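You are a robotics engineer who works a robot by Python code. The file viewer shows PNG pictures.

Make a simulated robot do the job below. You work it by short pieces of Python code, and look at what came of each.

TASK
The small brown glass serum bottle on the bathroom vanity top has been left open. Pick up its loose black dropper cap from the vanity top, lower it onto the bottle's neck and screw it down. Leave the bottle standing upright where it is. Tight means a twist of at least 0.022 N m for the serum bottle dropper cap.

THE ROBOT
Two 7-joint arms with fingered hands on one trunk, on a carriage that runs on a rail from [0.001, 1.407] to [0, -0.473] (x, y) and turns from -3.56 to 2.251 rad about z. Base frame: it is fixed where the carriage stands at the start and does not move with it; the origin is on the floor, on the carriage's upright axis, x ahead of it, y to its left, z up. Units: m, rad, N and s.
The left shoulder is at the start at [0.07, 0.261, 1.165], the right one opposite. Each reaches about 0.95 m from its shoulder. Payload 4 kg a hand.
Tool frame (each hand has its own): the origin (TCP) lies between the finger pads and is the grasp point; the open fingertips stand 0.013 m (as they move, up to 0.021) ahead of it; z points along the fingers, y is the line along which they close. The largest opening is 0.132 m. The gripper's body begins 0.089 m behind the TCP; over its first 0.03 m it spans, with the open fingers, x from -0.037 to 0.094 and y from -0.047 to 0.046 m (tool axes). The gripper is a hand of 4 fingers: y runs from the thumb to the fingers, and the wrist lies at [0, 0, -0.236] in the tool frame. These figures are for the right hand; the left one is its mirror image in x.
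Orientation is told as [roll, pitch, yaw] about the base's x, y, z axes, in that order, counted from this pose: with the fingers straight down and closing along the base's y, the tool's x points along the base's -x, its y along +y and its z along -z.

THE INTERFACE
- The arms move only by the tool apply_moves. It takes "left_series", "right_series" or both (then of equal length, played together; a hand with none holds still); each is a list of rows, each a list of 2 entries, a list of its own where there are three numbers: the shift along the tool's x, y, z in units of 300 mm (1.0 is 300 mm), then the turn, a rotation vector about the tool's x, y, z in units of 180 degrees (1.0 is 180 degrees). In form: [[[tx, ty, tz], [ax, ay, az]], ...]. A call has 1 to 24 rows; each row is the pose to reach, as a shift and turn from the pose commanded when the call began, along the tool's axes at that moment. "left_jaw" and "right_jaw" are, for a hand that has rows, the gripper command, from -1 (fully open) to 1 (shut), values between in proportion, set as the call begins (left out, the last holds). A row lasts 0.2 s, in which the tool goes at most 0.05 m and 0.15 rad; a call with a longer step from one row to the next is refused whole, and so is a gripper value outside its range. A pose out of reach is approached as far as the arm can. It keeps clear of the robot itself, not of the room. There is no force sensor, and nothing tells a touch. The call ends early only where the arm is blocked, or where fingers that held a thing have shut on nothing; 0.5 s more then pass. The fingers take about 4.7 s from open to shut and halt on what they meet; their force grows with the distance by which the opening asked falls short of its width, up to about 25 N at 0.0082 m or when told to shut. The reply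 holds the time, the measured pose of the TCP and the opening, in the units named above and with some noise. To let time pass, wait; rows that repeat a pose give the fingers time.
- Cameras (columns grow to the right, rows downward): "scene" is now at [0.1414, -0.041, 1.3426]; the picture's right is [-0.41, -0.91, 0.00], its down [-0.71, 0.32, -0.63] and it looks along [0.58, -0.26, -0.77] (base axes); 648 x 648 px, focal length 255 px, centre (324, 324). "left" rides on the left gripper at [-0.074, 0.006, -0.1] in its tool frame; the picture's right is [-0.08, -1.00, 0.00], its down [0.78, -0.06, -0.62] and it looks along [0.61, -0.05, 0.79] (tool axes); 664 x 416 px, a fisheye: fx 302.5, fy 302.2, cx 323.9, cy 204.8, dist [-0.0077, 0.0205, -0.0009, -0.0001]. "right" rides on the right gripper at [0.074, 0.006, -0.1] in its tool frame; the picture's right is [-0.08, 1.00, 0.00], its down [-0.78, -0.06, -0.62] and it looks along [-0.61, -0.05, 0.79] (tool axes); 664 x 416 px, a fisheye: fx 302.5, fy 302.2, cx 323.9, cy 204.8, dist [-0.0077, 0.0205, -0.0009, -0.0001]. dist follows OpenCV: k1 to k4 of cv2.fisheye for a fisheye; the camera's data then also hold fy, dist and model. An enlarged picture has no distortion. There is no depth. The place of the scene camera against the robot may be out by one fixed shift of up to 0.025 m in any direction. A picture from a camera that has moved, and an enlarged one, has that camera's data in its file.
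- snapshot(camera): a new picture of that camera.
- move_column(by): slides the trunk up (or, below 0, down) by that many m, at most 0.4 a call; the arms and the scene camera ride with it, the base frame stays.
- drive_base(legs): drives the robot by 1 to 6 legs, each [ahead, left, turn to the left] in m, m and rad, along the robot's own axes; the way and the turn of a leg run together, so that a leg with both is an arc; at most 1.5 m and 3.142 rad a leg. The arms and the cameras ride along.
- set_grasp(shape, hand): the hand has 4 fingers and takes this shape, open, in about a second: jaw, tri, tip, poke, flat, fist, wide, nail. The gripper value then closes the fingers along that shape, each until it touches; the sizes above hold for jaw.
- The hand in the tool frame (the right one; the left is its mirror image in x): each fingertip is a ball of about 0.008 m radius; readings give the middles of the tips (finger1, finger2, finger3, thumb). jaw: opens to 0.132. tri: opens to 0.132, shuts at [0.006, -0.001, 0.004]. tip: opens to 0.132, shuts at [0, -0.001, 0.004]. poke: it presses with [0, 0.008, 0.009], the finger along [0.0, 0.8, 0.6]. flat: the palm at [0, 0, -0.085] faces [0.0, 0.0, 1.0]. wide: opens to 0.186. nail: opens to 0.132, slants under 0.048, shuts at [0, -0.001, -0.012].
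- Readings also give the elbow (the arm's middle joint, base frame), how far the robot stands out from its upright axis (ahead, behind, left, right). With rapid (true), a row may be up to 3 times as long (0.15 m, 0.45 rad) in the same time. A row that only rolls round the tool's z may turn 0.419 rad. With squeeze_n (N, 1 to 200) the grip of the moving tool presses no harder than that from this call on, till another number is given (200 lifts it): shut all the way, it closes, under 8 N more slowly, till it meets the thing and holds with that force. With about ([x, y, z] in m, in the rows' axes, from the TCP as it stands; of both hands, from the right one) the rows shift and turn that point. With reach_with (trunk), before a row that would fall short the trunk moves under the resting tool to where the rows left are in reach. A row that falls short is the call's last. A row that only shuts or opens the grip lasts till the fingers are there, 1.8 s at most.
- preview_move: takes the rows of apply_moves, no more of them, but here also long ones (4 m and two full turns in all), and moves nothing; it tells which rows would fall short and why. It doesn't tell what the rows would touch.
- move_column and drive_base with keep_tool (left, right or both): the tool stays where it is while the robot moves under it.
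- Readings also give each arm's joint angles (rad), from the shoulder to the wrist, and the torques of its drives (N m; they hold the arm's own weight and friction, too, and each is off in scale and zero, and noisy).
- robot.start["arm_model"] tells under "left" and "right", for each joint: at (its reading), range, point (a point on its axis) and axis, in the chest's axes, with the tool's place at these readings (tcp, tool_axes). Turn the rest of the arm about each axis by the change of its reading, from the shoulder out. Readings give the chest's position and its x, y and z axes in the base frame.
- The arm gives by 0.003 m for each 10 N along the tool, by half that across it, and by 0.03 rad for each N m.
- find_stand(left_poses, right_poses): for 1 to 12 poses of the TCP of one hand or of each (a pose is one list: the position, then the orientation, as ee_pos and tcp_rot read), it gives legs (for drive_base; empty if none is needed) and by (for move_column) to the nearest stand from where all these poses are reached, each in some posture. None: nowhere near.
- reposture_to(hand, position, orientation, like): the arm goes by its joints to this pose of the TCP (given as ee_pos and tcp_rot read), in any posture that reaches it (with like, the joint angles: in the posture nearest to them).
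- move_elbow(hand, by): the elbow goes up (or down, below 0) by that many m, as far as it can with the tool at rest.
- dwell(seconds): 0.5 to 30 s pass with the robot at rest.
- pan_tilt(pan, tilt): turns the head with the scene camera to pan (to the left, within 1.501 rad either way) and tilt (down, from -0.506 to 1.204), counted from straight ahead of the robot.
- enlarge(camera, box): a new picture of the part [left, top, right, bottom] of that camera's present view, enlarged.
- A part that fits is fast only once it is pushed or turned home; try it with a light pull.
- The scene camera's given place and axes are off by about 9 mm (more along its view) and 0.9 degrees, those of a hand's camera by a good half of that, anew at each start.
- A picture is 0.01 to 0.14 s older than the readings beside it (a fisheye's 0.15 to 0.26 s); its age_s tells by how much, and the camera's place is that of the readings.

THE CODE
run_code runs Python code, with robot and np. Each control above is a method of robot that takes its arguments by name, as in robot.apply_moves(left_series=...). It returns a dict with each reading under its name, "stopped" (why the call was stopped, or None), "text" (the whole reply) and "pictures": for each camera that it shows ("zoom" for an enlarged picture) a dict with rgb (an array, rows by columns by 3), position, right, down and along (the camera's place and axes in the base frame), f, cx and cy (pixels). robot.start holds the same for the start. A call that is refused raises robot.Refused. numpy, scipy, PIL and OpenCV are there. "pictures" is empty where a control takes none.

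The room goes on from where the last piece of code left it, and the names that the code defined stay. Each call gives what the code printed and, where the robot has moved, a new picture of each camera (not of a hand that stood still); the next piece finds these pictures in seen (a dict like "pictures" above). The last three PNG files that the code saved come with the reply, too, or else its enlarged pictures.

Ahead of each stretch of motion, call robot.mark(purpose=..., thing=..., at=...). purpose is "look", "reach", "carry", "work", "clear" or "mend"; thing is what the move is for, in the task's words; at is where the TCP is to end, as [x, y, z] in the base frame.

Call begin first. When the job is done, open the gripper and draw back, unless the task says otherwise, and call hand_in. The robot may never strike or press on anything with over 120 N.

Request:
begin()

```text
The code runs in /workdir/runs/start0.
time_s: 0.0
left_ee_pos: [0.6645, 0.4789, 1.1084]
left_tcp_rot: [0.0, 0.0, 0.0]
left_gripper_width: 0.1318
left_shape: jaw
left_fingertips: [[-0.0225, 0.0737, 0.005], [0.0001, 0.0743, 0.005], [0.0233, 0.0742, 0.0051], [-0.0002, -0.0763, 0.0034]]
left_joint angles: [1.681, 0.789, -1.206, 1.189, 1.475, -2.011, 1.963]
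left_joint torques: [21.43, -2.37, 4.47, 2.55, -1.29, 0.19, 0.08]
left_elbow: [0.3495, 0.5067, 1.2062]
right_ee_pos: [0.5438, -0.3911, 1.1505]
right_tcp_rot: [-0.001, -0.001, 0.001]
right_gripper_width: 0.132
right_shape: jaw
right_fingertips: [[0.0223, 0.074, 0.0052], [-0.0002, 0.0739, 0.0051], [-0.0232, 0.0738, 0.0049], [0.0006, -0.0746, 0.0045]]
right_joint angles: [1.89, 0.976, -1.419, 1.391, -1.459, 2.011, 2.025]
right_joint torques: [15.79, -4.87, 7.74, -0.49, 0.55, -0.02, 0.12]
right_elbow: [0.2928, -0.5516, 1.2445]
trunk travel left (down, up): [-0.642, 0.298]
robot x, y, heading: [0.0014, 0.0028, 0.004]
stands out: [0.765, 0.218, 1.617, 0.683]
chest position: [-0.0002, 0.0007, 1.165]
chest axes: [[1.0, 0.0, 0.0], [0.0, 1.0, 0.0], [0.0, 0.0, 1.0]]
head pan, tilt: [-0.422, 0.887]
at 0 s; pictures: scene, right, left
```

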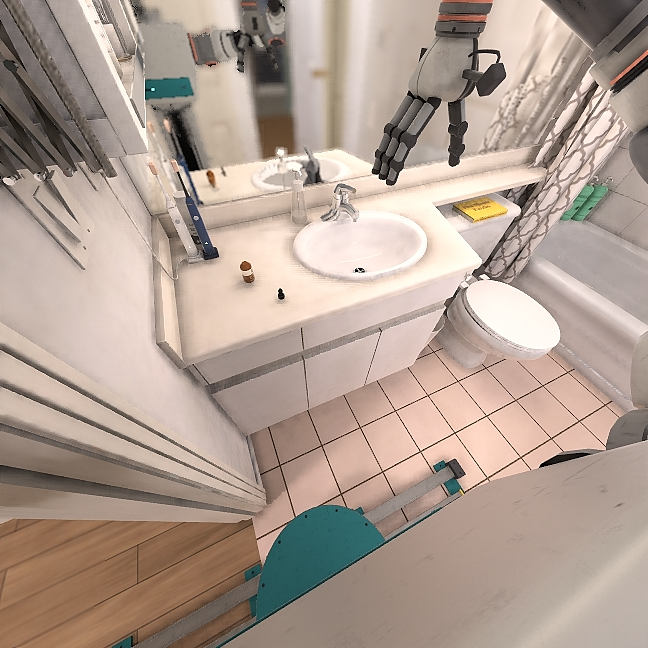

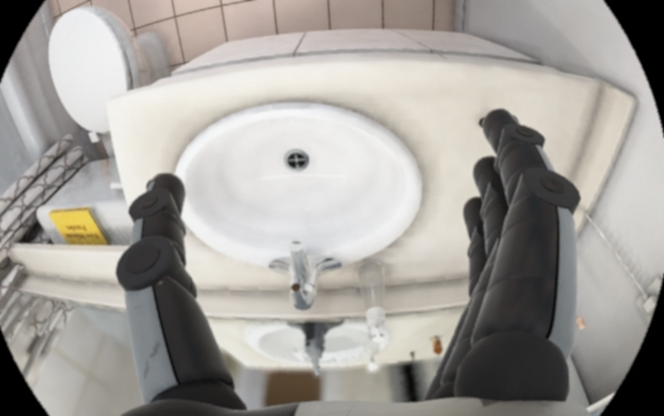

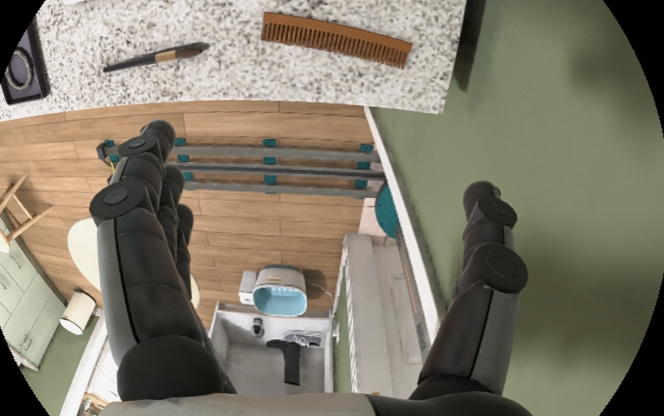

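```python
s=robot.start
print(s.keys())
print(s['text'])
import json
print(s['arm_model'])
for k,p in s['pictures'].items():
    print(k,{a:b for a,b in p.items() if a!='rgb'})
r=robot.enlarge(camera='scene',box=[215,235,323,343])
print({a:b for a,b in r['pictures']['zoom'].items() if a!='rgb'})
```

```text
dict_keys(['stopped', 'text', 'time_s', 'left_ee_pos', 'left_tcp_rot', 'left_gripper_width', 'left_shape', 'left_fingertips', 'left_joint angles', 'left_joint torques', 'left_elbow', 'right_ee_pos', 'right_tcp_rot', 'right_gripper_width', 'right_shape', 'right_fingertips', 'right_joint angles', 'right_joint torques', 'right_elbow', 'trunk travel left (down, up)', 'robot x, y, heading', 'stands out', 'chest position', 'chest axes', 'head pan, tilt', 'pictures', 'arm_model'])
time_s: 0.0
left_ee_pos: [0.6645, 0.4789, 1.1084]
left_tcp_rot: [0.0, 0.0, 0.0]
left_gripper_width: 0.1318
left_shape: jaw
left_fingertips: [[-0.0225, 0.0737, 0.005], [0.0001, 0.0743, 0.005], [0.0233, 0.0742, 0.0051], [-0.0002, -0.0763, 0.0034]]
left_joint angles: [1.681, 0.789, -1.206, 1.189, 1.475, -2.011, 1.963]
left_joint torques: [21.43, -2.37, 4.47, 2.55, -1.29, 0.19, 0.08]
left_elbow: [0.3495, 0.5067, 1.2062]
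right_ee_pos: [0.5438, -0.3911, 1.1505]
right_tcp_rot: [-0.001, -0.001, 0.001]
right_gripper_width: 0.132
right_shape: jaw
right_fingertips: [[0.0223, 0.074, 0.0052], [-0.0002, 0.0739, 0.0051], [-0.0232, 0.0738, 0.0049], [0.0006, -0.0746, 0.0045]]
right_joint angles: [1.89, 0.976, -1.419, 1.391, -1.459, 2.011, 2.025]
right_joint torques: [15.79, -4.87, 7.74, -0.49, 0.55, -0.02, 0.12]
right_elbow: [0.2928, -0.5516, 1.2445]
trunk travel left (down, up): [-0.642, 0.298]
robot x, y, heading: [0.0014, 0.0028, 0.004]
stands out: [0.765, 0.218, 1.617, 0.683]
chest position: [-0.0002, 0.0007, 1.165]
chest axes: [[1.0, 0.0, 0.0], [0.0, 1.0, 0.0], [0.0, 0.0, 1.0]]
head pan, tilt: [-0.422, 0.887]
{'left': {'at': [1.68075, 0.78837, -1.2062, 1.18892, 1.47411, -2.0101, 1.96419], 'range': [[-1.15192, 2.96706], [-0.40143, 2.56563], [-2.56563, 2.56563], [0.03491, 2.51327], [-2.86234, 2.86234], [-2.00713, 2.00713], [-3.00197, 3.00197]], 'point': [[0.07, 0.1879, 0.0], [0.07, 0.261, 0.0], [0.1483, 0.3403, 0.0087], [0.3505, 0.5046, 0.0422], [0.452, 0.4962, 0.0844], [0.6647, 0.4781, 0.1799], [0.6647, 0.4781, 0.1249]], 'axis': [[0.0, -1.0, 0.0], [-0.1097, 0.0, 0.994], [-0.7008, -0.7092, -0.0773], [0.3538, -0.2514, -0.9009], [-0.836, 0.3469, -0.4252], [-0.3833, -0.9236, 0.0], [0.0001, 0.0, 1.0]], 'slides': [False, False, False, False, False, False, False], 'tcp': [0.6647, 0.4781, -0.0564], 'tool_axes': [[-1.0, 0.0, 0.0001], [0.0, 1.0, 0.0], [-0.0001, 0.0, -1.0]]}, 'right': {'at': [1.88932, 0.97529, -1.4186, 1.3905, -1.45892, 2.00992, 2.02511], 'range': [[-1.15192, 2.96706], [-0.40143, 2.56563], [-2.56563, 2.56563], [0.03491, 2.51327], [-2.86234, 2.86234], [-2.00713, 2.00713], [-3.00197, 3.00197]], 'point': [[0.07, -0.188, 0.0], [0.07, -0.2611, 0.0], [0.1296, -0.3536, 0.0196], [0.2914, -0.5521,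 0.078], [0.3897, -0.5388, 0.1261], [0.544, -0.3914, 0.2217], [0.544, -0.3914, 0.1667]], 'axis': [[0.0, -1.0, 0.0], [0.3132, 0.0, -0.9497], [0.5328, -0.8278, 0.1757], [-0.4288, -0.0851, 0.8994], [0.8133, 0.3971, 0.4253], [-0.4388, 0.8986, 0.0], [0.0001, 0.0001, -1.0]], 'slides': [False, False, False, False, False, False, False], 'tcp': [0.544, -0.3913, -0.0147], 'tool_axes': [[-1.0, 0.0, -0.0001], [0.0, 1.0, 0.0001], [0.0001, 0.0001, -1.0]]}}
scene {'position': array([ 0.1414, -0.041 ,  1.3426]), 'right': array([-0.41  , -0.9121,  0.    ]), 'down': array([-0.7066,  0.3176, -0.6323]), 'along': array([ 0.5767, -0.2592, -0.7747]), 'f': 254.8, 'cx': 324.0, 'cy': 324.0, 'age_s': 0.017}
right {'position': array([ 0.4694, -0.3856,  1.2501]), 'right': array([0.0776, 0.997 , 0.    ]), 'down': array([ 0.7849, -0.0611,  0.6165]), 'along': array([ 0.6147, -0.0477, -0.7873]), 'f': 302.5, 'cx': 323.9, 'cy': 204.8, 'fy': 302.2, 'dist': array([-0.0077,  0.0205, -0.0009, -0.0001]), 'model': 'fisheye', 'age_s': 0.233}
left {'position': array([0.7378, 0.4842, 1.2073]), 'right': array([ 0.0777, -0.997 , -0.0012]), 'down': array([-0.7843, -0.0619,  0.6173]), 'along': array([-0.6156, -0.047 , -0.7867]), 'f': 302.5, 'cx': 323.9, 'cy': 204.8, 'fy': 302.2, 'dist': array([-0.0077,  0.0205, -0.0009, -0.0001]), 'model': 'fisheye', 'age_s': 0.21}
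{'position': array([ 0.1414, -0.041 ,  1.3426]), 'right': array([-0.41  , -0.9121,  0.    ]), 'down': array([-0.7066,  0.3176, -0.6323]), 'along': array([ 0.5767, -0.2592, -0.7747]), 'f': 1528.6, 'cx': 654.0, 'cy': 534.0, 'age_s': 0.017}
at 0 s; pictures: 002_zoom.png
```

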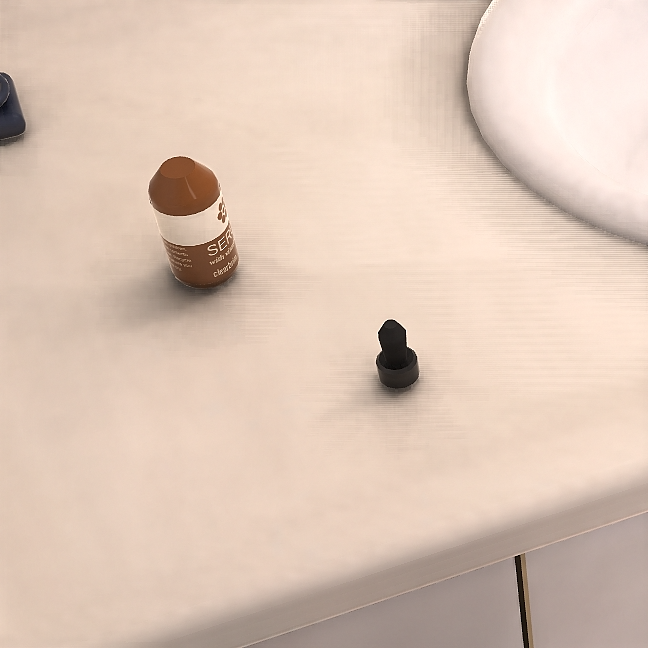

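```python
import cv2
from PIL import Image
from scipy.spatial.transform import Rotation as Rot
Z={}
def zoom(name,cam,box):
    r=robot.enlarge(camera=cam,box=box)
    p=r['pictures']['zoom']; Z[name]=p
    Image.fromarray(p['rgb']).save(name+'.png')
    print(name,{a:b for a,b in p.items() if a!='rgb'},p['rgb'].shape)
    return p
Z['s0']=r['pictures']['zoom']
zoom('sb','scene',[229,254,265,290])
zoom('sc','scene',[263,276,299,312])
zoom('r0','right',[420,60,560,200])
```

```text
sb {'position': array([ 0.1414, -0.041 ,  1.3426]), 'right': array([-0.41  , -0.9121,  0.    ]), 'down': array([-0.7066,  0.3176, -0.6323]), 'along': array([ 0.5767, -0.2592, -0.7747]), 'f': 4076.3, 'cx': 1556.0, 'cy': 1156.0, 'age_s': 0.017} (648, 648, 3)
sc {'position': array([ 0.1414, -0.041 ,  1.3426]), 'right': array([-0.41  , -0.9121,  0.    ]), 'down': array([-0.7066,  0.3176, -0.6323]), 'along': array([ 0.5767, -0.2592, -0.7747]), 'f': 4076.3, 'cx': 1012.0, 'cy': 804.0, 'age_s': 0.017} (648, 648, 3)
r0 {'position': array([ 0.4694, -0.3856,  1.2501]), 'right': array([0.0776, 0.997 , 0.    ]), 'down': array([ 0.7849, -0.0611,  0.6165]), 'along': array([ 0.6147, -0.0477, -0.7873]), 'f': 867.1, 'cx': -285.3, 'cy': 630.4, 'age_s': 0.233} (664, 664, 3)
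at 0 s; pictures: sb.png, sc.png, r0.png
```

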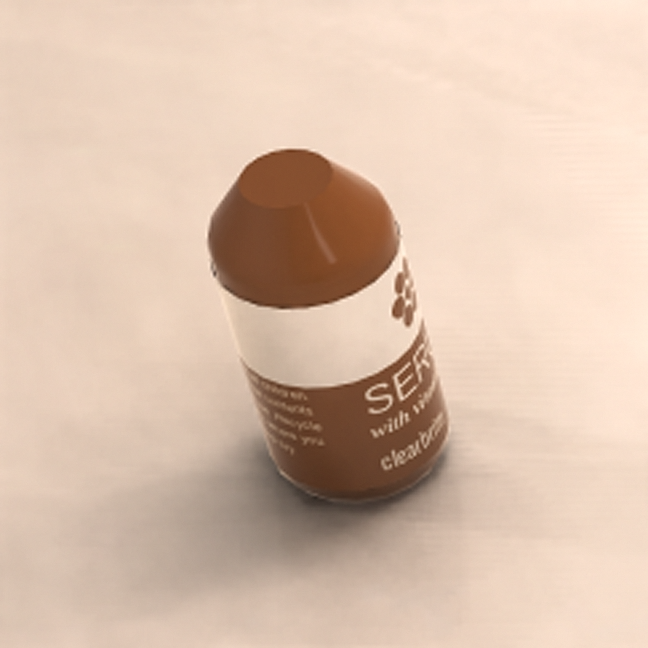

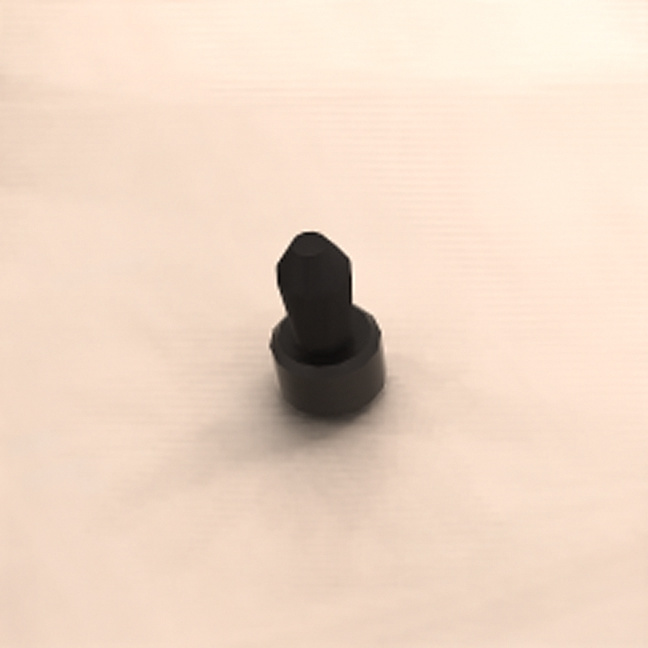

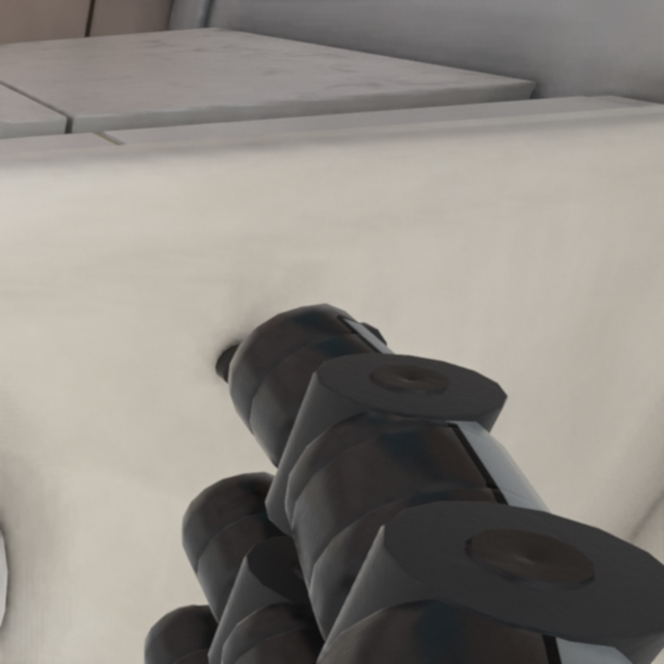

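```python
def ray(p,u,v):
    if p.get('model')=='fisheye':
        K=np.array([[p['f'],0,p['cx']],[0,p['fy'],p['cy']],[0,0,1]])
        xd=(u-p['cx'])/p['f']; yd=(v-p['cy'])/p['fy']
        td=np.hypot(xd,yd); t=td; k=p['dist']
        for _ in range(20):
            t-= (t*(1+k[0]*t**2+k[1]*t**4+k[2]*t**6+k[3]*t**8)-td)/(1+3*k[0]*t**2+5*k[1]*t**4+7*k[2]*t**6+9*k[3]*t**8)
        d=np.cos(t)*p['along']+np.sin(t)*(xd*p['right']+yd*p['down'])/max(td,1e-9)
    else:
        d=p['along']+(u-p['cx'])/p['f']*p['right']+(v-p['cy'])/p['f']*p['down']
    return np.array(p['position']),d/np.linalg.norm(d)
def proj(p,X):
    X=np.asarray(X,float); d=X-p['position']
    x,y,z=d@p['right'],d@p['down'],d@p['along']
    if p.get('model')=='fisheye':
        rr=np.hypot(x,y); t=np.arctan2(rr,z);k=p['dist']
        td=t*(1+k[0]*t**2+k[1]*t**4+k[2]*t**6+k[3]*t**8)
        return np.stack([p['cx']+p['f']*td*x/rr,p['cy']+p['fy']*td*y/rr],-1)
    return np.stack([p['cx']+p['f']*x/z,p['cy']+p['f']*y/z],-1)
def tri(*rays):
    A=np.zeros((3,3));b=np.zeros(3)
    for o,d in rays:
        M=np.eye(3)-np.outer(d,d);A+=M;b+=M@o
    X=np.linalg.solve(A,b)
    return X.round(4),[round(float(np.linalg.norm(np.cross(X-o,d))),4) for o,d in rays]
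def onz(r,z):
    o,d=r; return o+d*(z-o[2])/d[2]
S0=s['pictures']['scene'];R0=s['pictures']['right'];L0=s['pictures']['left']
print('drain',tri(ray(S0,360,270),ray(R0,296,159)))
print('corner R',tri(ray(S0,482,261),ray(R0,108,101)))
print('corner L',tri(ray(S0,183,362),ray(R0,607,82)))
print('cap base',tri(ray(Z['sc'],332,385),ray(Z['r0'],234,360)))
print('cap tip',tri(ray(Z['sc'],309,243),ray(Z['r0'],378,335)))
print('soap top',tri(ray(S0,297,172),ray(R0,376,330)))
for nm,uv in dict(jamb1=(266,503),jamb2=(253,519),wallfloor=(249,436),van=(412,366)).items():
    print(nm,onz(ray(S0,*uv),0))
zoom('s1','scene',[130,130,390,390])
zoom('r1','right',[200,60,400,260])
Image.fromarray(L0['rgb']).resize((1328,832)).save('l0.png')
```

```text
drain (array([ 0.7432, -0.4558,  0.7615]), [0.0044, 0.0044])
corner R (array([ 0.54  , -0.7472,  0.8501]), [0.0102, 0.0102])
corner L (array([0.5533, 0.1316, 0.8286]), [0.001, 0.001])
cap base (array([ 0.6489, -0.1422,  0.8361]), [0.0039, 0.0039])
cap tip (array([ 0.6094, -0.1331,  0.9092]), [0.0011, 0.0011])
soap top (array([ 0.9633, -0.3262,  1.0106]), [0.0179, 0.0179])
jamb1 [0.33265473 0.14794749 0.        ]
jamb2 [0.30160399 0.21290271 0.        ]
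wallfloor [0.63473721 0.1488911  0.        ]
van [ 0.62811664 -0.83816487  0.        ]
s1 {'position': array([ 0.1414, -0.041 ,  1.3426]), 'right': array([-0.41  , -0.9121,  0.    ]), 'down': array([-0.7066,  0.3176, -0.6323]), 'along': array([ 0.5767, -0.2592, -0.7747]), 'f': 635.0, 'cx': 483.5, 'cy': 483.5, 'age_s': 0.017} (648, 648, 3)
r1 {'position': array([ 0.4694, -0.3856,  1.2501]), 'right': array([0.0776, 0.997 , 0.    ]), 'down': array([ 0.7849, -0.0611,  0.6165]), 'along': array([ 0.6147, -0.0477, -0.7873]), 'f': 881.0, 'cx': 417.5, 'cy': 489.7, 'age_s': 0.233} (664, 664, 3)
at 0 s; pictures: s1.png, r1.png, l0.png
```

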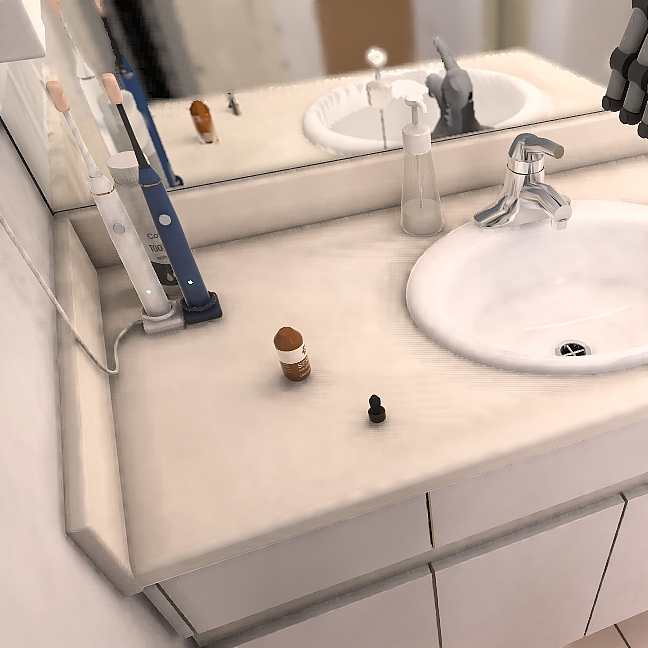

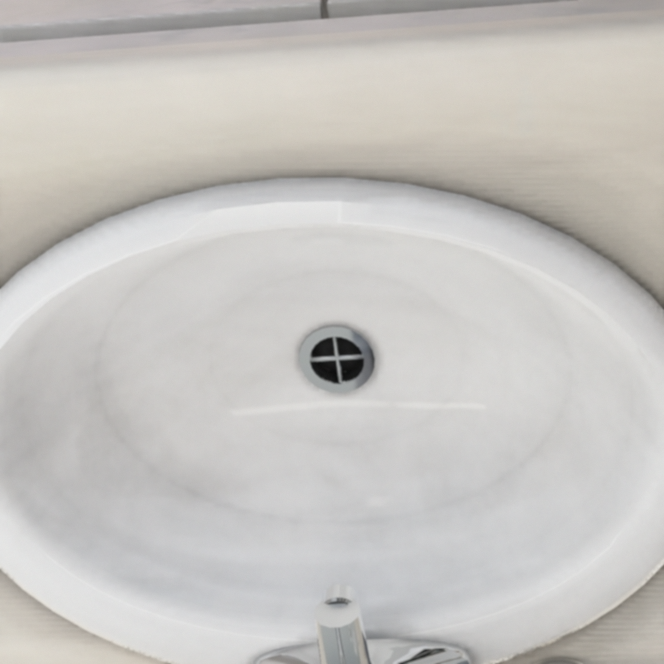

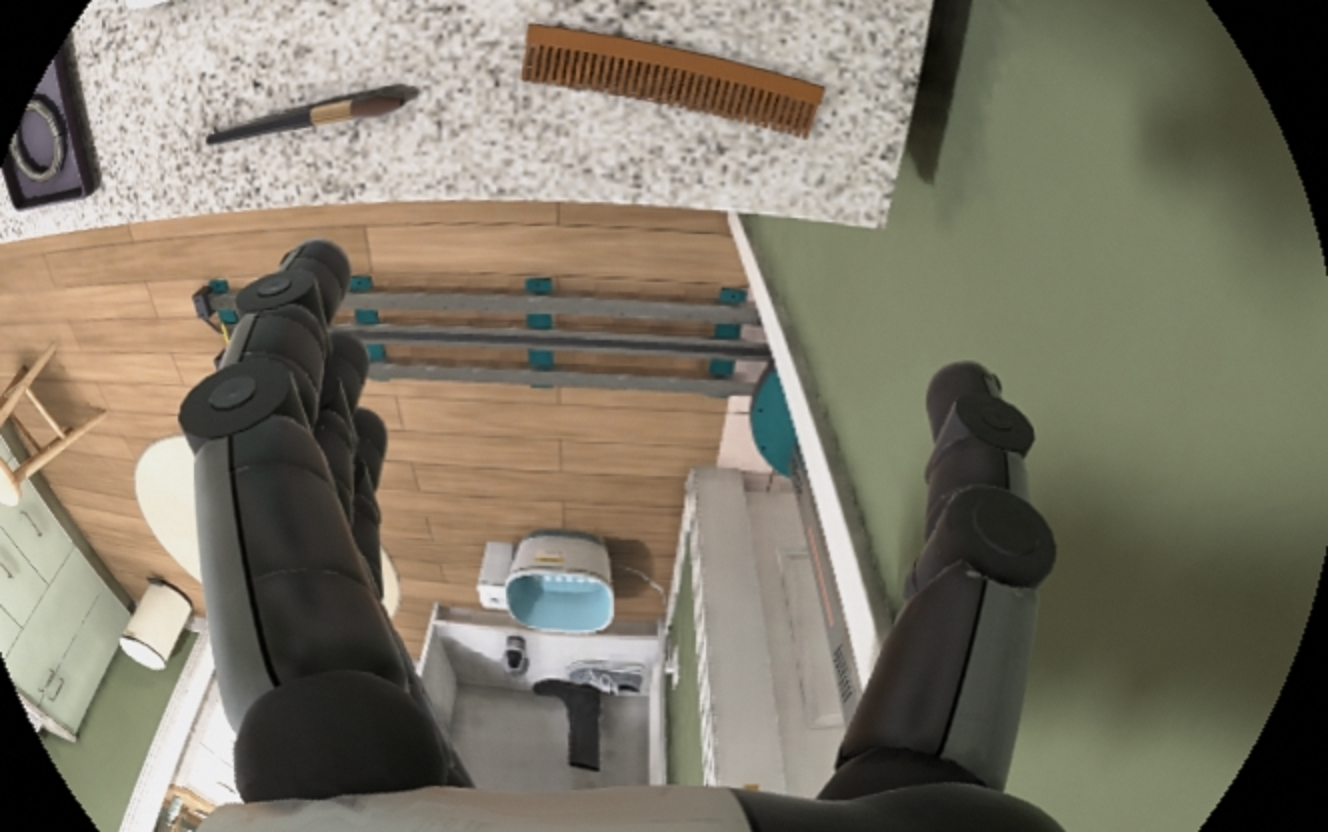

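```python
robot.mark(purpose='look',thing='door jamb beside the bathroom vanity',at=list(s['left_ee_pos']))
r=robot.pan_tilt(pan=0.55,tilt=0.55)
print(r['text'])
S1=r['pictures']['scene']
print({a:b for a,b in S1.items() if a!='rgb'})
```

```text
time_s: 1.6
left_ee_pos: [0.6645, 0.4789, 1.1084]
left_tcp_rot: [0.0, 0.0, 0.0]
left_gripper_width: 0.1318
left_shape: jaw
left_fingertips: [[-0.0225, 0.0737, 0.005], [0.0001, 0.0743, 0.005], [0.0233, 0.0742, 0.0051], [-0.0002, -0.0763, 0.0034]]
left_joint angles: [1.681, 0.789, -1.206, 1.189, 1.475, -2.011, 1.963]
left_joint torques: [21.41, -2.43, 4.37, 2.63, -1.3, 0.18, 0.07]
left_elbow: [0.3495, 0.5067, 1.2062]
right_ee_pos: [0.5438, -0.3911, 1.1505]
right_tcp_rot: [-0.001, -0.001, 0.001]
right_gripper_width: 0.132
right_shape: jaw
right_fingertips: [[0.0223, 0.074, 0.0052], [-0.0002, 0.0739, 0.0051], [-0.0232, 0.0738, 0.0049], [0.0006, -0.0746, 0.0045]]
right_joint angles: [1.89, 0.976, -1.419, 1.391, -1.459, 2.011, 2.025]
right_joint torques: [15.91, -4.52, 7.9, -0.69, 0.51, 0.01, 0.13]
right_elbow: [0.2928, -0.5516, 1.2445]
trunk travel left (down, up): [-0.642, 0.298]
robot x, y, heading: [0.0014, 0.0028, 0.004]
stands out: [0.765, 0.219, 1.617, 0.683]
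chest position: [-0.0002, 0.0007, 1.165]
chest axes: [[1.0, 0.0, 0.0], [0.0, 1.0, 0.0], [0.0, 0.0, 1.0]]
head pan, tilt: [0.55, 0.552]
Traceback (most recent call last):
  File "code4", line 5, in <module>
    S1=r['pictures']['scene']
       ~~~~~~~~~~~~~^^^^^^^^^
KeyError: 'scene'
at 2 s; pictures: scene
```

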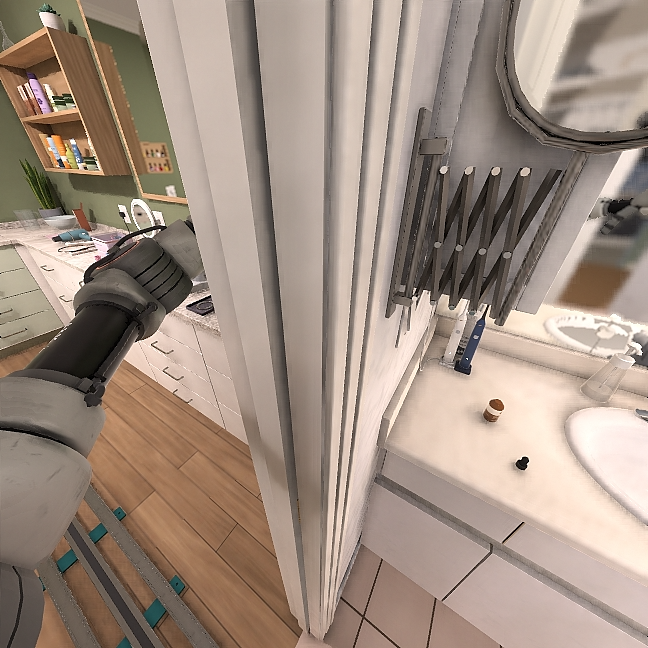

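```python
S1=seen['scene']
print({a:b for a,b in S1.items() if a!='rgb'})
zoom('sb1','scene',[476,392,512,428])
zoom('sc1','scene',[505,445,541,481])
for nm,uv in dict(a=(303,630),b=(311,635),c=(322,641),d=(333,622),e=(362,545)).items():
    print(nm,onz(ray(S1,*uv),0))
# vertical edge bearings
for nm,uv in dict(L=(137,0),L2=(175,0),L3=(225,0),L4=(255,0),L5=(330,0),L6=(372,0),L7=(400,0),L8=(420,0)).items():
    o,d=ray(S1,*uv); print(nm,np.degrees(np.arctan2(d[1],d[0])))
for nm,uv in dict(a=(0,321),b=(0,355),c=(0,400),d=(0,433),e=(0,505),f=(0,522)).items():
    o,d=ray(S0,*uv); print(nm,np.degrees(np.arctan2(d[1],d[0])))
Image.fromarray(np.hstack([cv2.resize(S0['rgb'][:324,:216],None,fx=3,fy=3,interpolation=cv2.INTER_CUBIC),cv2.resize(S1['rgb'][50:374,370:648],None,fx=3,fy=3,interpolation=cv2.INTER_CUBIC)])).save('m.png')
```

```text
{'position': array([0.1541, 0.0637, 1.3802]), 'right': array([ 0.5219, -0.853 ,  0.    ]), 'down': array([-0.4467, -0.2733, -0.8519]), 'along': array([ 0.7267,  0.4446, -0.5237]), 'f': 254.8, 'cx': 324.0, 'cy': 324.0, 'age_s': 0.039}
sb1 {'position': array([0.1541, 0.0637, 1.3802]), 'right': array([ 0.5219, -0.853 ,  0.    ]), 'down': array([-0.4467, -0.2733, -0.8519]), 'along': array([ 0.7267,  0.4446, -0.5237]), 'f': 4076.3, 'cx': -2396.0, 'cy': -1052.0, 'age_s': 0.039} (648, 648, 3)
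sc1 {'position': array([0.1541, 0.0637, 1.3802]), 'right': array([ 0.5219, -0.853 ,  0.    ]), 'down': array([-0.4467, -0.2733, -0.8519]), 'along': array([ 0.7267,  0.4446, -0.5237]), 'f': 4076.3, 'cx': -2860.0, 'cy': -1900.0, 'age_s': 0.039} (648, 648, 3)
a [0.2854699  0.23027955 0.        ]
b [0.29079237 0.20012221 0.        ]
c [0.29953033 0.16068892 0.        ]
d [0.35631171 0.14980969 0.        ]
e [0.61004137 0.15152409 0.        ]
L 57.264110814168276
L2 52.529198743673966
L3 45.817445422664946
L4 41.57479143659414
L5 30.569989388190823
L6 24.38380111264767
L7 20.34110572915251
L8 17.518223177820026
a 39.02980682522885
b 42.86257518352524
c 48.28490676581956
d 52.484052100811724
e 62.10778429417489
f 64.43181907215524
at 2 s; pictures: sb1.png, sc1.png, m.png
```

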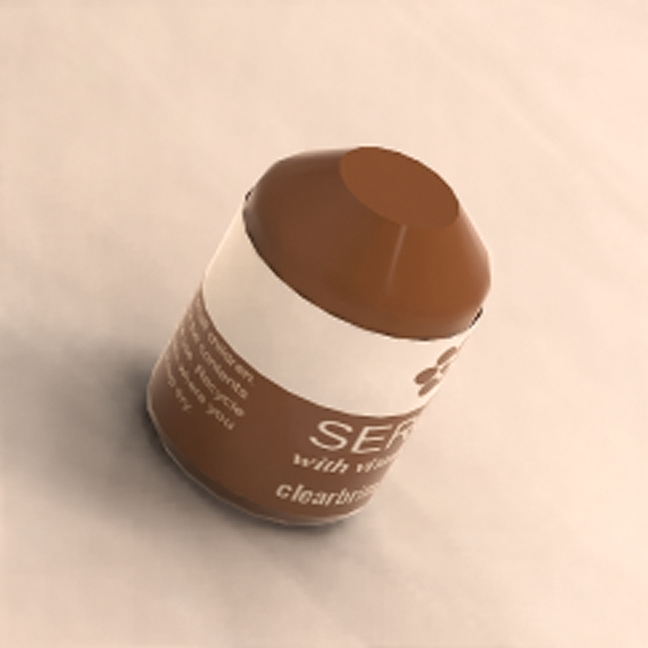

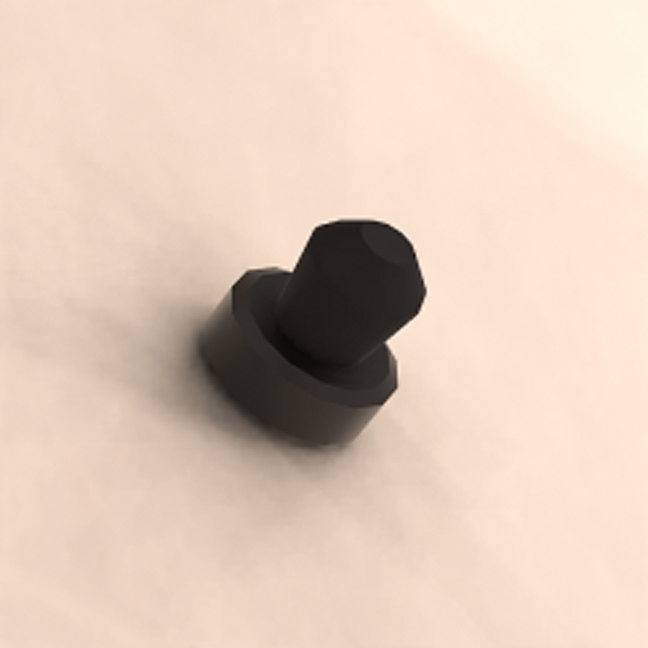

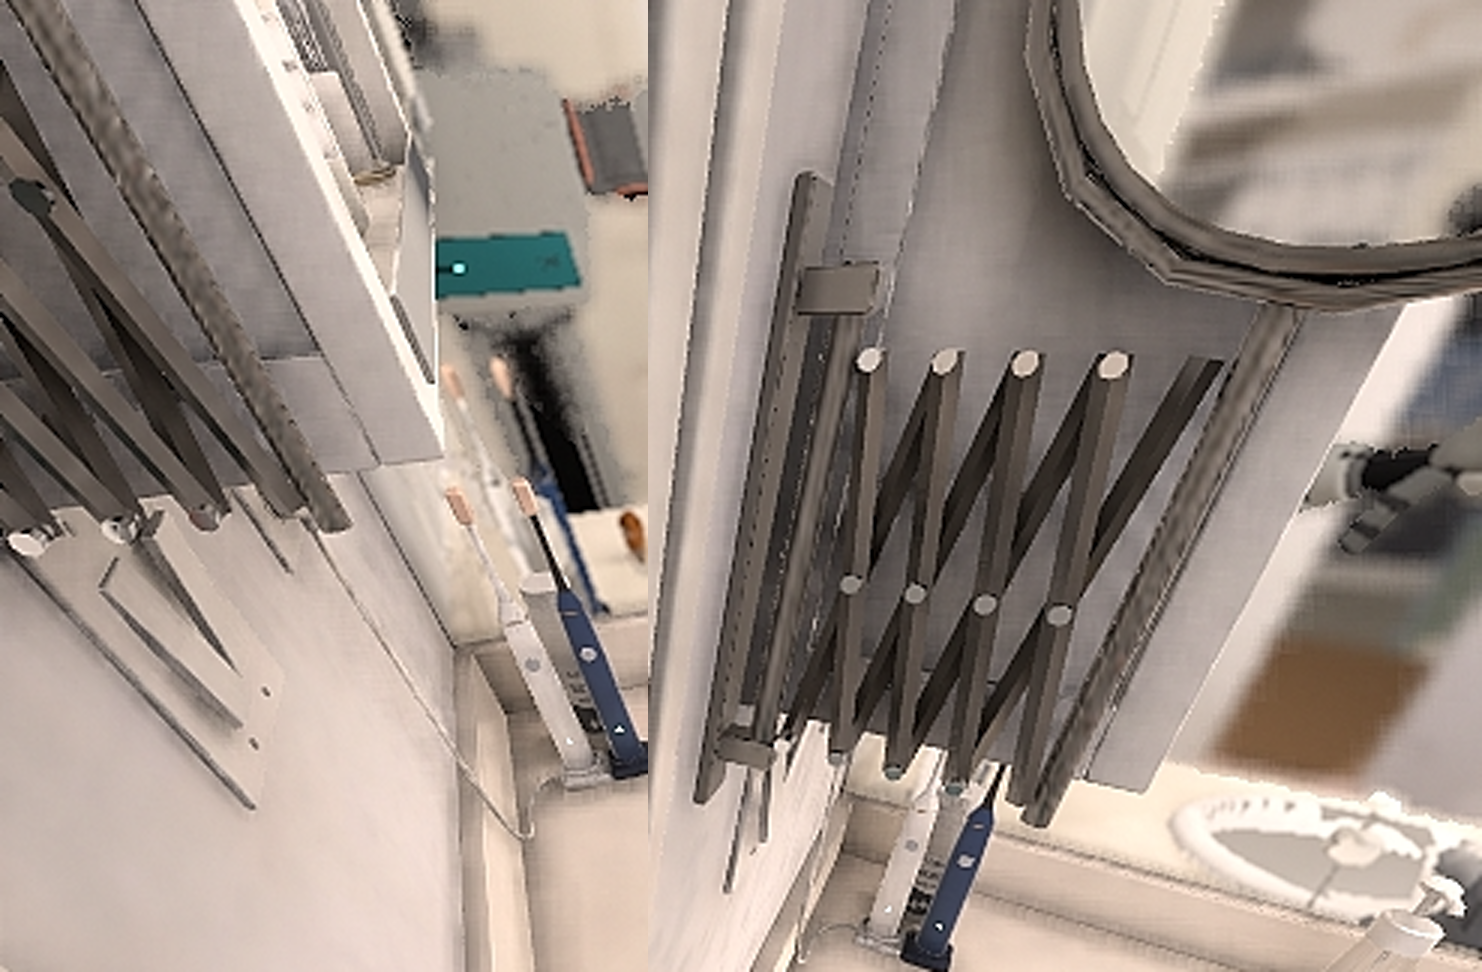

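```python
def m0(u,v): return ray(S0,u/3,v/3)
def m1(u,v): return ray(S1,(u-648)/3+370,v/3+50)
print('rod end',tri(m0(335,525),m1(1037,820)))
print('cabinet corner',tri(m0(443,458),m1(1145,792)))
print('toothbrush base',tri(m0(618,729),m1(938,926)))
print('white led',tri(m0(569,741),m1(888,908)))
print('switch',tri(m0(253,808),m1(727,892)))
print('bottle top',tri(ray(Z['sb'],285,179),ray(Z['sb1'],399,187)))
print('cap top',tri(ray(Z['sc'],308,244),ray(Z['sc1'],388,244)))
print('cap collar top',tri(ray(Z['sc'],325,338),ray(Z['sc1'],315,337)))
for uv in [(1030,50),(1170,275),(1300,305),(1482,285)]:
    o,d=m1(*uv)
    for x in (0.33,0.4,0.45): print(uv,(o+d*(x-o[0])/d[0]).round(3),end=' ')
    print()
```

```text
rod end (array([0.4237, 0.0273, 1.2539]), [0.003, 0.003])
cabinet corner (array([ 0.4563, -0.0023,  1.2573]), [0.003, 0.003])
toothbrush base (array([0.8576, 0.0083, 0.9195]), [0.0085, 0.0085])
white led (array([0.8747, 0.0543, 0.91  ]), [0.0071, 0.0071])
switch (array([0.5117, 0.1379, 1.1263]), [0.0037, 0.0037])
bottle top (array([ 0.7172, -0.0714,  0.9241]), [0.0073, 0.0073])
cap top (array([ 0.6168, -0.1311,  0.8944]), [0.0075, 0.0075])
cap collar top (array([ 0.6187, -0.1315,  0.8717]), [0.0077, 0.0077])
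(1030, 50) [0.33  0.08  1.419] (1030, 50) [0.4   0.086 1.434] (1030, 50) [0.45  0.091 1.445] 
(1170, 275) [0.33  0.052 1.39 ] (1170, 275) [0.4   0.048 1.394] (1170, 275) [0.45  0.045 1.397] 
(1300, 305) [0.33  0.035 1.386] (1300, 305) [0.4   0.024 1.388] (1300, 305) [0.45  0.016 1.39 ] 
(1482, 285) [0.33  0.017 1.388] (1482, 285) [ 4.000e-01 -1.000e-03  1.391e+00] (1482, 285) [ 0.45  -0.014  1.393]
at 2 s; pictures: none, as the robot has not moved
```

```python
AM=s['arm_model']
def fk(hand,q,chest=(0,0,1.165),head=0.0):
    m=AM[hand]; R=np.eye(3); t=np.zeros(3); pts=[];axs=[]
    for i in range(7):
        p=R@np.array(m['point'][i])+t; a=R@np.array(m['axis'][i]); a/=np.linalg.norm(a)
        pts.append(p);axs.append(a)
        Ri=Rot.from_rotvec(a*(q[i]-m['at'][i])).as_matrix()
        R=Ri@R; t=Ri@(t-p)+p
    tcp=R@np.array(m['tcp'])+t; T=R@np.array(m['tool_axes']).T
    H=Rot.from_euler('z',head).as_matrix(); c=np.array(chest)
    return H@tcp+c,H@T,np.array(pts)@H.T+c,np.array(axs)@H.T
np.set_printoptions(precision=4,suppress=True,linewidth=160)
for h in ('left','right'):
    p,T,P,A=fk(h,np.zeros(7)); print(h,p,'\n',T,'\n',P,'\n',A)
for nm,uv in dict(bj1=(346,234),bj2=(370,236),thr=(360,232),thr2=(363,198),gran1=(443,113),gran2=(250,100),rail=(269,143),rail2=(270,180),disc=(376,208)).items():
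    print(nm,onz(ray(L0,*uv),0),onz(ray(L0,*uv),0.9))
pv=robot.preview_move(left_series=[[[0.3/0.3,0,0.1/0.3],[0,0,0]],[[0.5/0.3,-0.1/0.3,0.45/0.3],[0,0,0]]])
print(pv)
```

```text
left [0.07   0.3258 0.2257] 
 [[ 0.0001  1.     -0.0001]
 [ 1.     -0.0001 -0.    ]
 [-0.     -0.0001 -1.    ]] 
 [[0.07   0.1879 1.165 ]
 [0.07   0.261  1.165 ]
 [0.0701 0.261  1.0532]
 [0.1014 0.261  0.7924]
 [0.0701 0.261  0.6867]
 [0.07   0.3258 0.462 ]
 [0.07   0.3258 0.407 ]] 
 [[ 0.     -1.      0.    ]
 [ 1.      0.     -0.    ]
 [ 0.0001  0.      1.    ]
 [-0.     -1.      0.    ]
 [ 0.0001 -0.      1.    ]
 [-0.0001 -1.     -0.    ]
 [ 0.0001  0.      1.    ]]
right [ 0.07   -0.3257  0.2257] 
 [[ 0.      1.      0.    ]
 [ 1.     -0.      0.0001]
 [ 0.0001  0.     -1.    ]] 
 [[ 0.07   -0.188   1.165 ]
 [ 0.07   -0.2611  1.165 ]
 [ 0.07   -0.261   1.0532]
 [ 0.1013 -0.2611  0.7924]
 [ 0.0699 -0.261   0.6868]
 [ 0.0699 -0.3257  0.4621]
 [ 0.0699 -0.3257  0.4071]] 
 [[ 0.     -1.      0.    ]
 [-1.      0.     -0.    ]
 [ 0.      0.0001 -1.    ]
 [-0.0001 -1.     -0.0001]
 [ 0.      0.0001 -1.    ]
 [-0.0001 -1.     -0.0001]
 [ 0.      0.0001 -1.    ]]
bj1 [-0.4018  0.2746  0.    ] [0.4477 0.4308 0.9   ]
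bj2 [-0.4079  0.138   0.    ] [0.4462 0.3961 0.9   ]
thr [-0.3812  0.1992  0.    ] [0.453  0.4117 0.9   ]
thr2 [-0.1483  0.22    0.    ] [0.5123 0.417  0.9   ]
gran1 [ 0.346  -0.0698  0.    ] [0.6381 0.3432 0.9   ]
gran2 [0.326  0.7643 0.    ] [0.633  0.5555 0.9   ]
rail [0.1243 0.6841 0.    ] [0.5816 0.5351 0.9   ]
rail2 [-0.0755  0.6833  0.    ] [0.5308 0.5349 0.9   ]
disc [-0.2067  0.1421  0.    ] [0.4974 0.3971 0.9   ]
{'stopped': None, 'text': 'left hand would fall short: row 2 (row 2: joint 4 at its end (1 is at the shoulder); short by 0.369 m and 0.0 rad; another posture of the arm reaches the last pose; with reach_with the robot looks for a place from which the rows are in reach)\nleft fingertips at the last pose, as now bent (base frame): [[0.188, 0.452, 0.654], [0.165, 0.452, 0.654], [0.142, 0.452, 0.654], [0.165, 0.302, 0.655]]', 'left hand would fall short': 'row 2 (row 2: joint 4 at its end (1 is at the shoulder); short by 0.369 m and 0.0 rad; another posture of the arm reaches the last pose; with reach_with the robot looks for a place from which the rows are in reach)', 'left fingertips at the last pose, as now bent (base frame)': [[0.188, 0.452, 0.654], [0.165, 0.452, 0.654], [0.142, 0.452, 0.654], [0.165, 0.302, 0.655]], 'pictures': {}}
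at 2 s; pictures: scene
```

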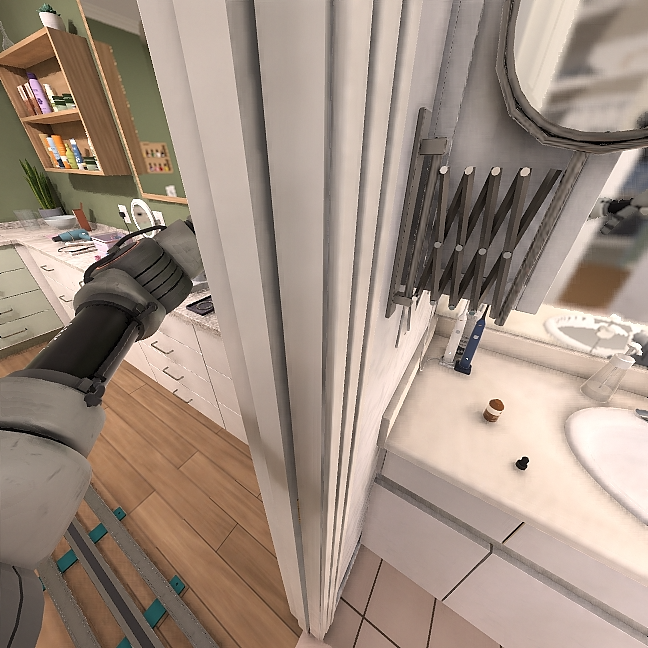

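```python
from scipy.optimize import least_squares
def crop(p,box,k,name=None,pts=None):
    im=cv2.resize(p['rgb'][box[1]:box[3],box[0]:box[2]],None,fx=k,fy=k,interpolation=cv2.INTER_CUBIC).copy()
    if pts is not None:
        for u,v in pts: cv2.circle(im,(int(round((u-box[0])*k)),int(round((v-box[1])*k))),3,(0,255,0),-1)
    if name: Image.fromarray(im).save(name)
    return im
R00=np.diag([-1.,1,-1])
def rotm(rpy): return Rot.from_euler('xyz',rpy).as_matrix()@R00
def rpy_of(T): return Rot.from_matrix(T@R00.T).as_euler('xyz')
def tips(rd,h): return np.array(rd[h+'_fingertips'])@rotm(rd[h+'_tcp_rot']).T+np.array(rd[h+'_ee_pos'])
tp=tips(s,'right'); print(proj(S0,tp),proj(R0,tp))
crop(S0,(360,110,480,200),8,'a.png',proj(S0,tp))
crop(R0,(100,80,600,260),3,'b.png',proj(R0,tp))
crop(S0,(130,0,300,130),6,'c.png')
```

```text
[[379.159  191.0952]
 [372.4914 185.9209]
 [366.06   180.8691]
 [438.794  172.0827]] [[495.522  138.3747]
 [485.136  182.4322]
 [474.4886 220.5483]
 [168.3568 202.1799]]
at 2 s; pictures: a.png, b.png, c.png
```

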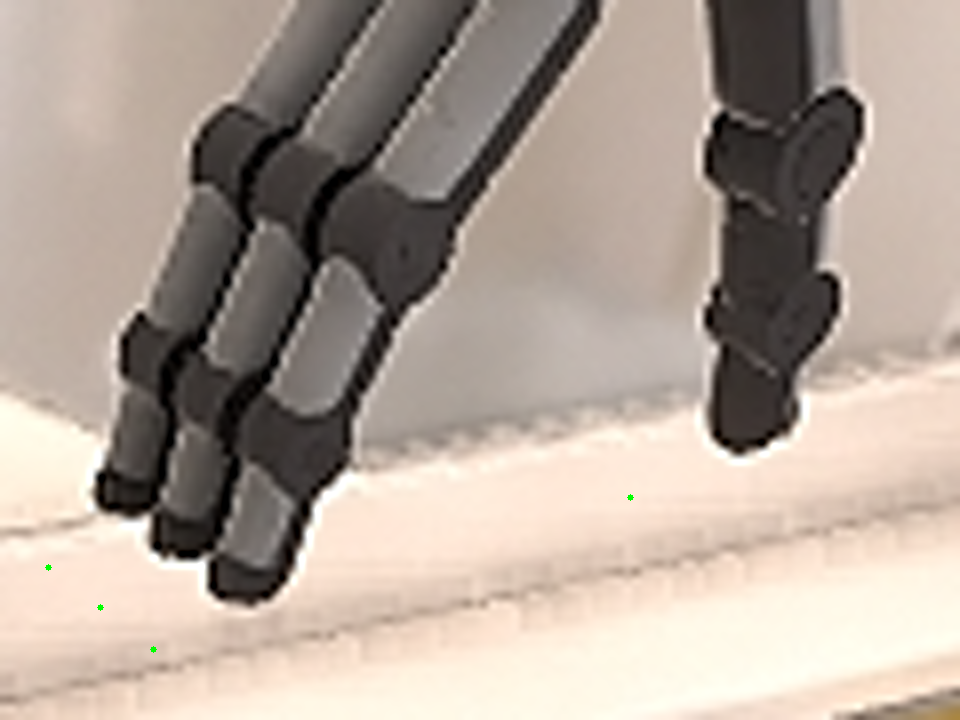

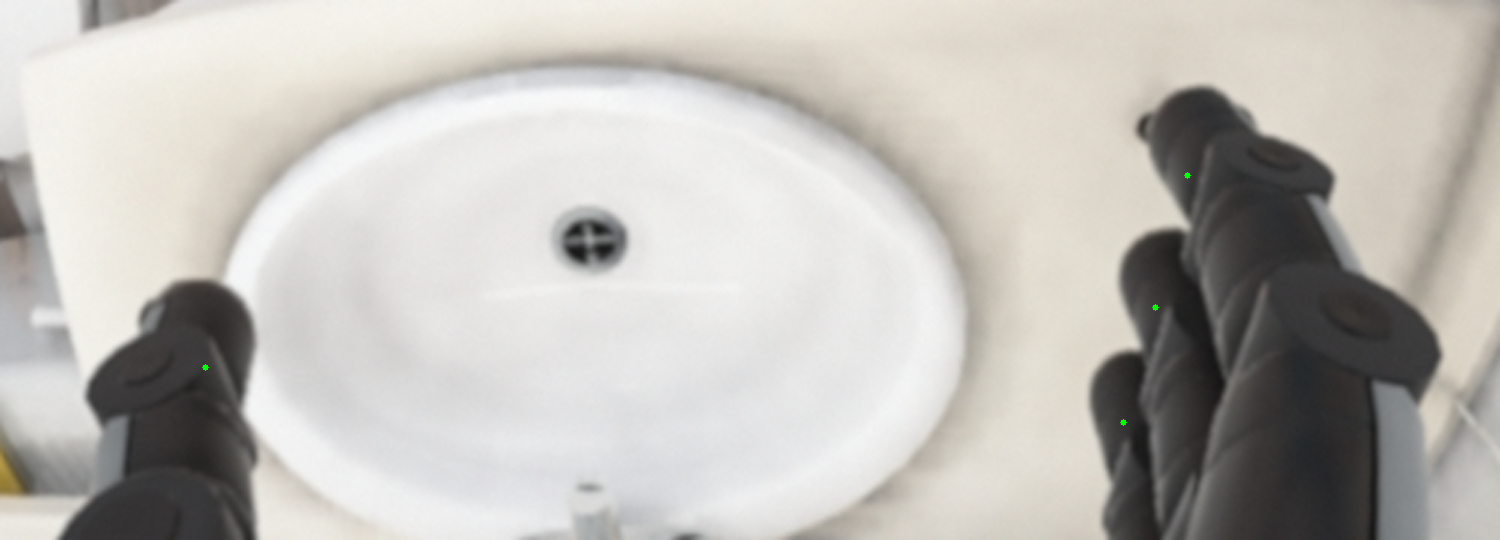

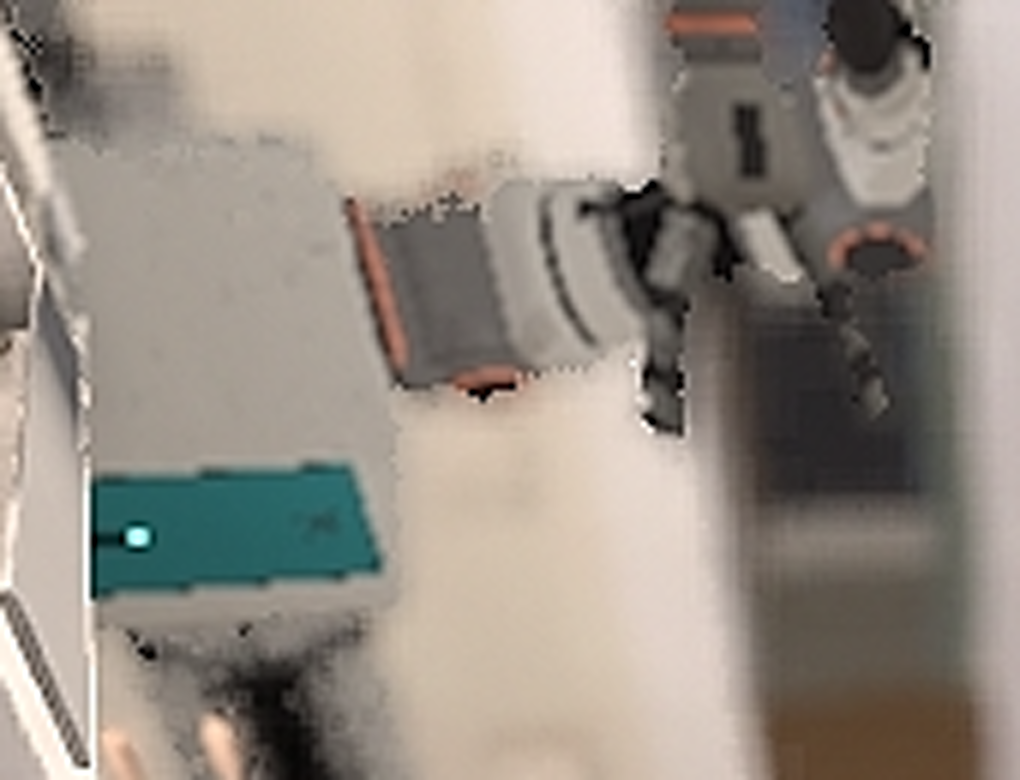

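```python
CAL={c:np.zeros(6) for c in('scene','left','right')}; CAL['shift']=np.zeros(3)
def fix(p,cam,cal=None,head=0.0):
    cal=cal or CAL
    M=np.stack([p['right'],p['down'],p['along']],1); U,_,V=np.linalg.svd(M); M=U@V
    e=cal[cam]; q=dict(p)
    pos=np.array(p['position'])+M@e[:3]
    if cam=='scene': pos=pos+Rot.from_euler('z',p.get('head',head)).as_matrix()@cal['shift']
    M2=M@Rot.from_rotvec(e[3:]).as_matrix()
    q.update(position=pos,right=M2[:,0],down=M2[:,1],along=M2[:,2]); return q
OBS=[] # cam,pic,u,v,name or xyz,sigma(rad)
def ob(cam,p,u,v,X,sig): OBS.append((cam,p,u,v,X,sig))
for uv,X in zip([(391.3,180.6),(383.5,175.3),(376.3,170),(453.8,161.5)],tp): ob('scene',S0,*uv,X,0.004)
for uv,X in zip([(499,125),(488.7,171.7),(477.3,211.7),(168.3,190)],tp): ob('right',R0,*uv,X,0.01)
ob('scene',Z['s1'],573,349,'drain',.002); ob('right',Z['r1'],337,357,'drain',.002)
ob('scene',Z['sc'],331,380,'capbase',.002); ob('right',Z['r0'],240,360,'capbase',.006); ob('scene',Z['sc1'],281,379,'capbase',.002)
ob('scene',Z['sb'],285,179,'btop',.001); ob('scene',Z['sb1'],399,187,'btop',.001)
ob('scene',Z['sc'],308,244,'ctop',.001); ob('scene',Z['sc1'],388,244,'ctop',.001)
def mm(name,a,b,sig=.004):
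    ob('scene',S0,a[0]/3,a[1]/3,name,sig); ob('scene',S1,(b[0]-648)/3+370,b[1]/3+50,name,sig)
mm('rod',(335,525),(1037,820),.006); mm('cab',(443,458),(1145,792)); mm('led1',(618,729),(938,926),.002); mm('led2',(569,741),(888,908),.002); mm('sw',(253,808),(727,892))
ob('scene',Z['s0'],520,556,'seam',.01); 
ob('scene',S1,524,523,'seam',.01)
ob('scene',S0,482,261,'cornerR',.01); ob('right',R0,108,101,'cornerR',.01)
def BA(extra=None,verbose=True):
    names=sorted({o[4] for o in OBS if isinstance(o[4],str)})
    X0=[tri(*[ray(fix(o[1],o[0]),o[2],o[3]) for o in OBS if isinstance(o[4],str) and o[4]==n])[0] for n in names]
    def un(x): return dict(scene=x[:6],left=x[6:12],right=x[12:18],shift=x[18:21]),dict(zip(names,x[21:].reshape(-1,3)))
    def f(x):
        cal,P=un(x); res=[]
        for cam,p,u,v,X,sig in OBS:
            o,d=ray(fix(p,cam,cal),u,v); Y=P[X] if isinstance(X,str) else X
            w=Y-o; res+=list((w/np.linalg.norm(w)-d)/sig)
        res+=list(cal['scene']/np.array([.005,.005,.008,.009,.009,.009]))+list(cal['shift']/.012)
        for c in('left','right'): res+=list(cal[c]/np.array([.003,.003,.005,.005,.005,.005]))
        if extra: res+=list(extra(P))
        return np.array(res)
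    sol=least_squares(f,np.r_[CAL['scene'],CAL['left'],CAL['right'],CAL['shift'],np.ravel(X0)],x_scale=0.01)
    cal,P=un(sol.x); sd=np.sqrt(np.diag(np.linalg.inv(sol.jac.T@sol.jac))); _,SD=un(sd)
    CAL.update(cal)
    if verbose:
        print('cost',sol.cost,cal)
        for n in names: print(n,P[n],SD[n])
        print(np.linalg.norm(sol.fun[:3*len(OBS)].reshape(-1,3),axis=1).round(1))
    return P
P=BA(lambda P:(P['ctop']-P['capbase'])[:2]/0.001)
for nm,uv in dict(a=(303,630),b=(311,635),c=(322,641),d=(333,622),e=(362,545)).items():
    print(nm,onz(ray(fix(S1,'scene'),*uv),0))
```

```text
cost 9.945818431893587 {'scene': array([ 0.0022, -0.0003,  0.0114, -0.017 ,  0.0091, -0.009 ]), 'left': array([ 0., -0., -0., -0., -0., -0.]), 'right': array([-0.0009,  0.0044,  0.0023, -0.0046,  0.0022, -0.0022]), 'shift': array([ 0.0158,  0.012 , -0.0078])}
btop [ 0.7643 -0.071   0.8786] [0.0093 0.0046 0.0078]
cab [0.5013 0.0061 1.2304] [0.0097 0.0052 0.0032]
capbase [ 0.6572 -0.1338  0.8186] [0.0045 0.0034 0.0065]
cornerR [ 0.5593 -0.7682  0.8175] [0.009  0.0237 0.0237]
ctop [ 0.6571 -0.1339  0.8507] [0.0046 0.0034 0.006 ]
drain [ 0.7781 -0.4651  0.7121] [0.0064 0.0034 0.0089]
led1 [0.9142 0.0128 0.8694] [0.0187 0.0062 0.0123]
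led2 [0.9252 0.0609 0.863 ] [0.0194 0.0069 0.0128]
rod [0.4654 0.0378 1.2272] [0.01   0.0056 0.0039]
seam [ 0.5803 -0.1603  0.7575] [0.04   0.0181 0.0572]
sw [0.551  0.1522 1.0923] [0.0115 0.0081 0.0077]
[0.3 0.1 0.2 0.8 0.5 0.1 0.3 0.5 1.  0.7 0.1 0.9 0.4 0.1 0.1 0.3 0.3 0.1 0.1 0.4 0.4 0.3 0.4 0.4 0.4 0.2 0.2 0.2 0.2 0.3 0.2]
a [0.2987 0.2165 0.    ]
b [0.3039 0.1867 0.    ]
c [0.3125 0.1478 0.    ]
d [0.3685 0.1369 0.    ]
e [0.6185 0.1377 0.    ]
at 2 s; pictures: none, as the robot has not moved
```

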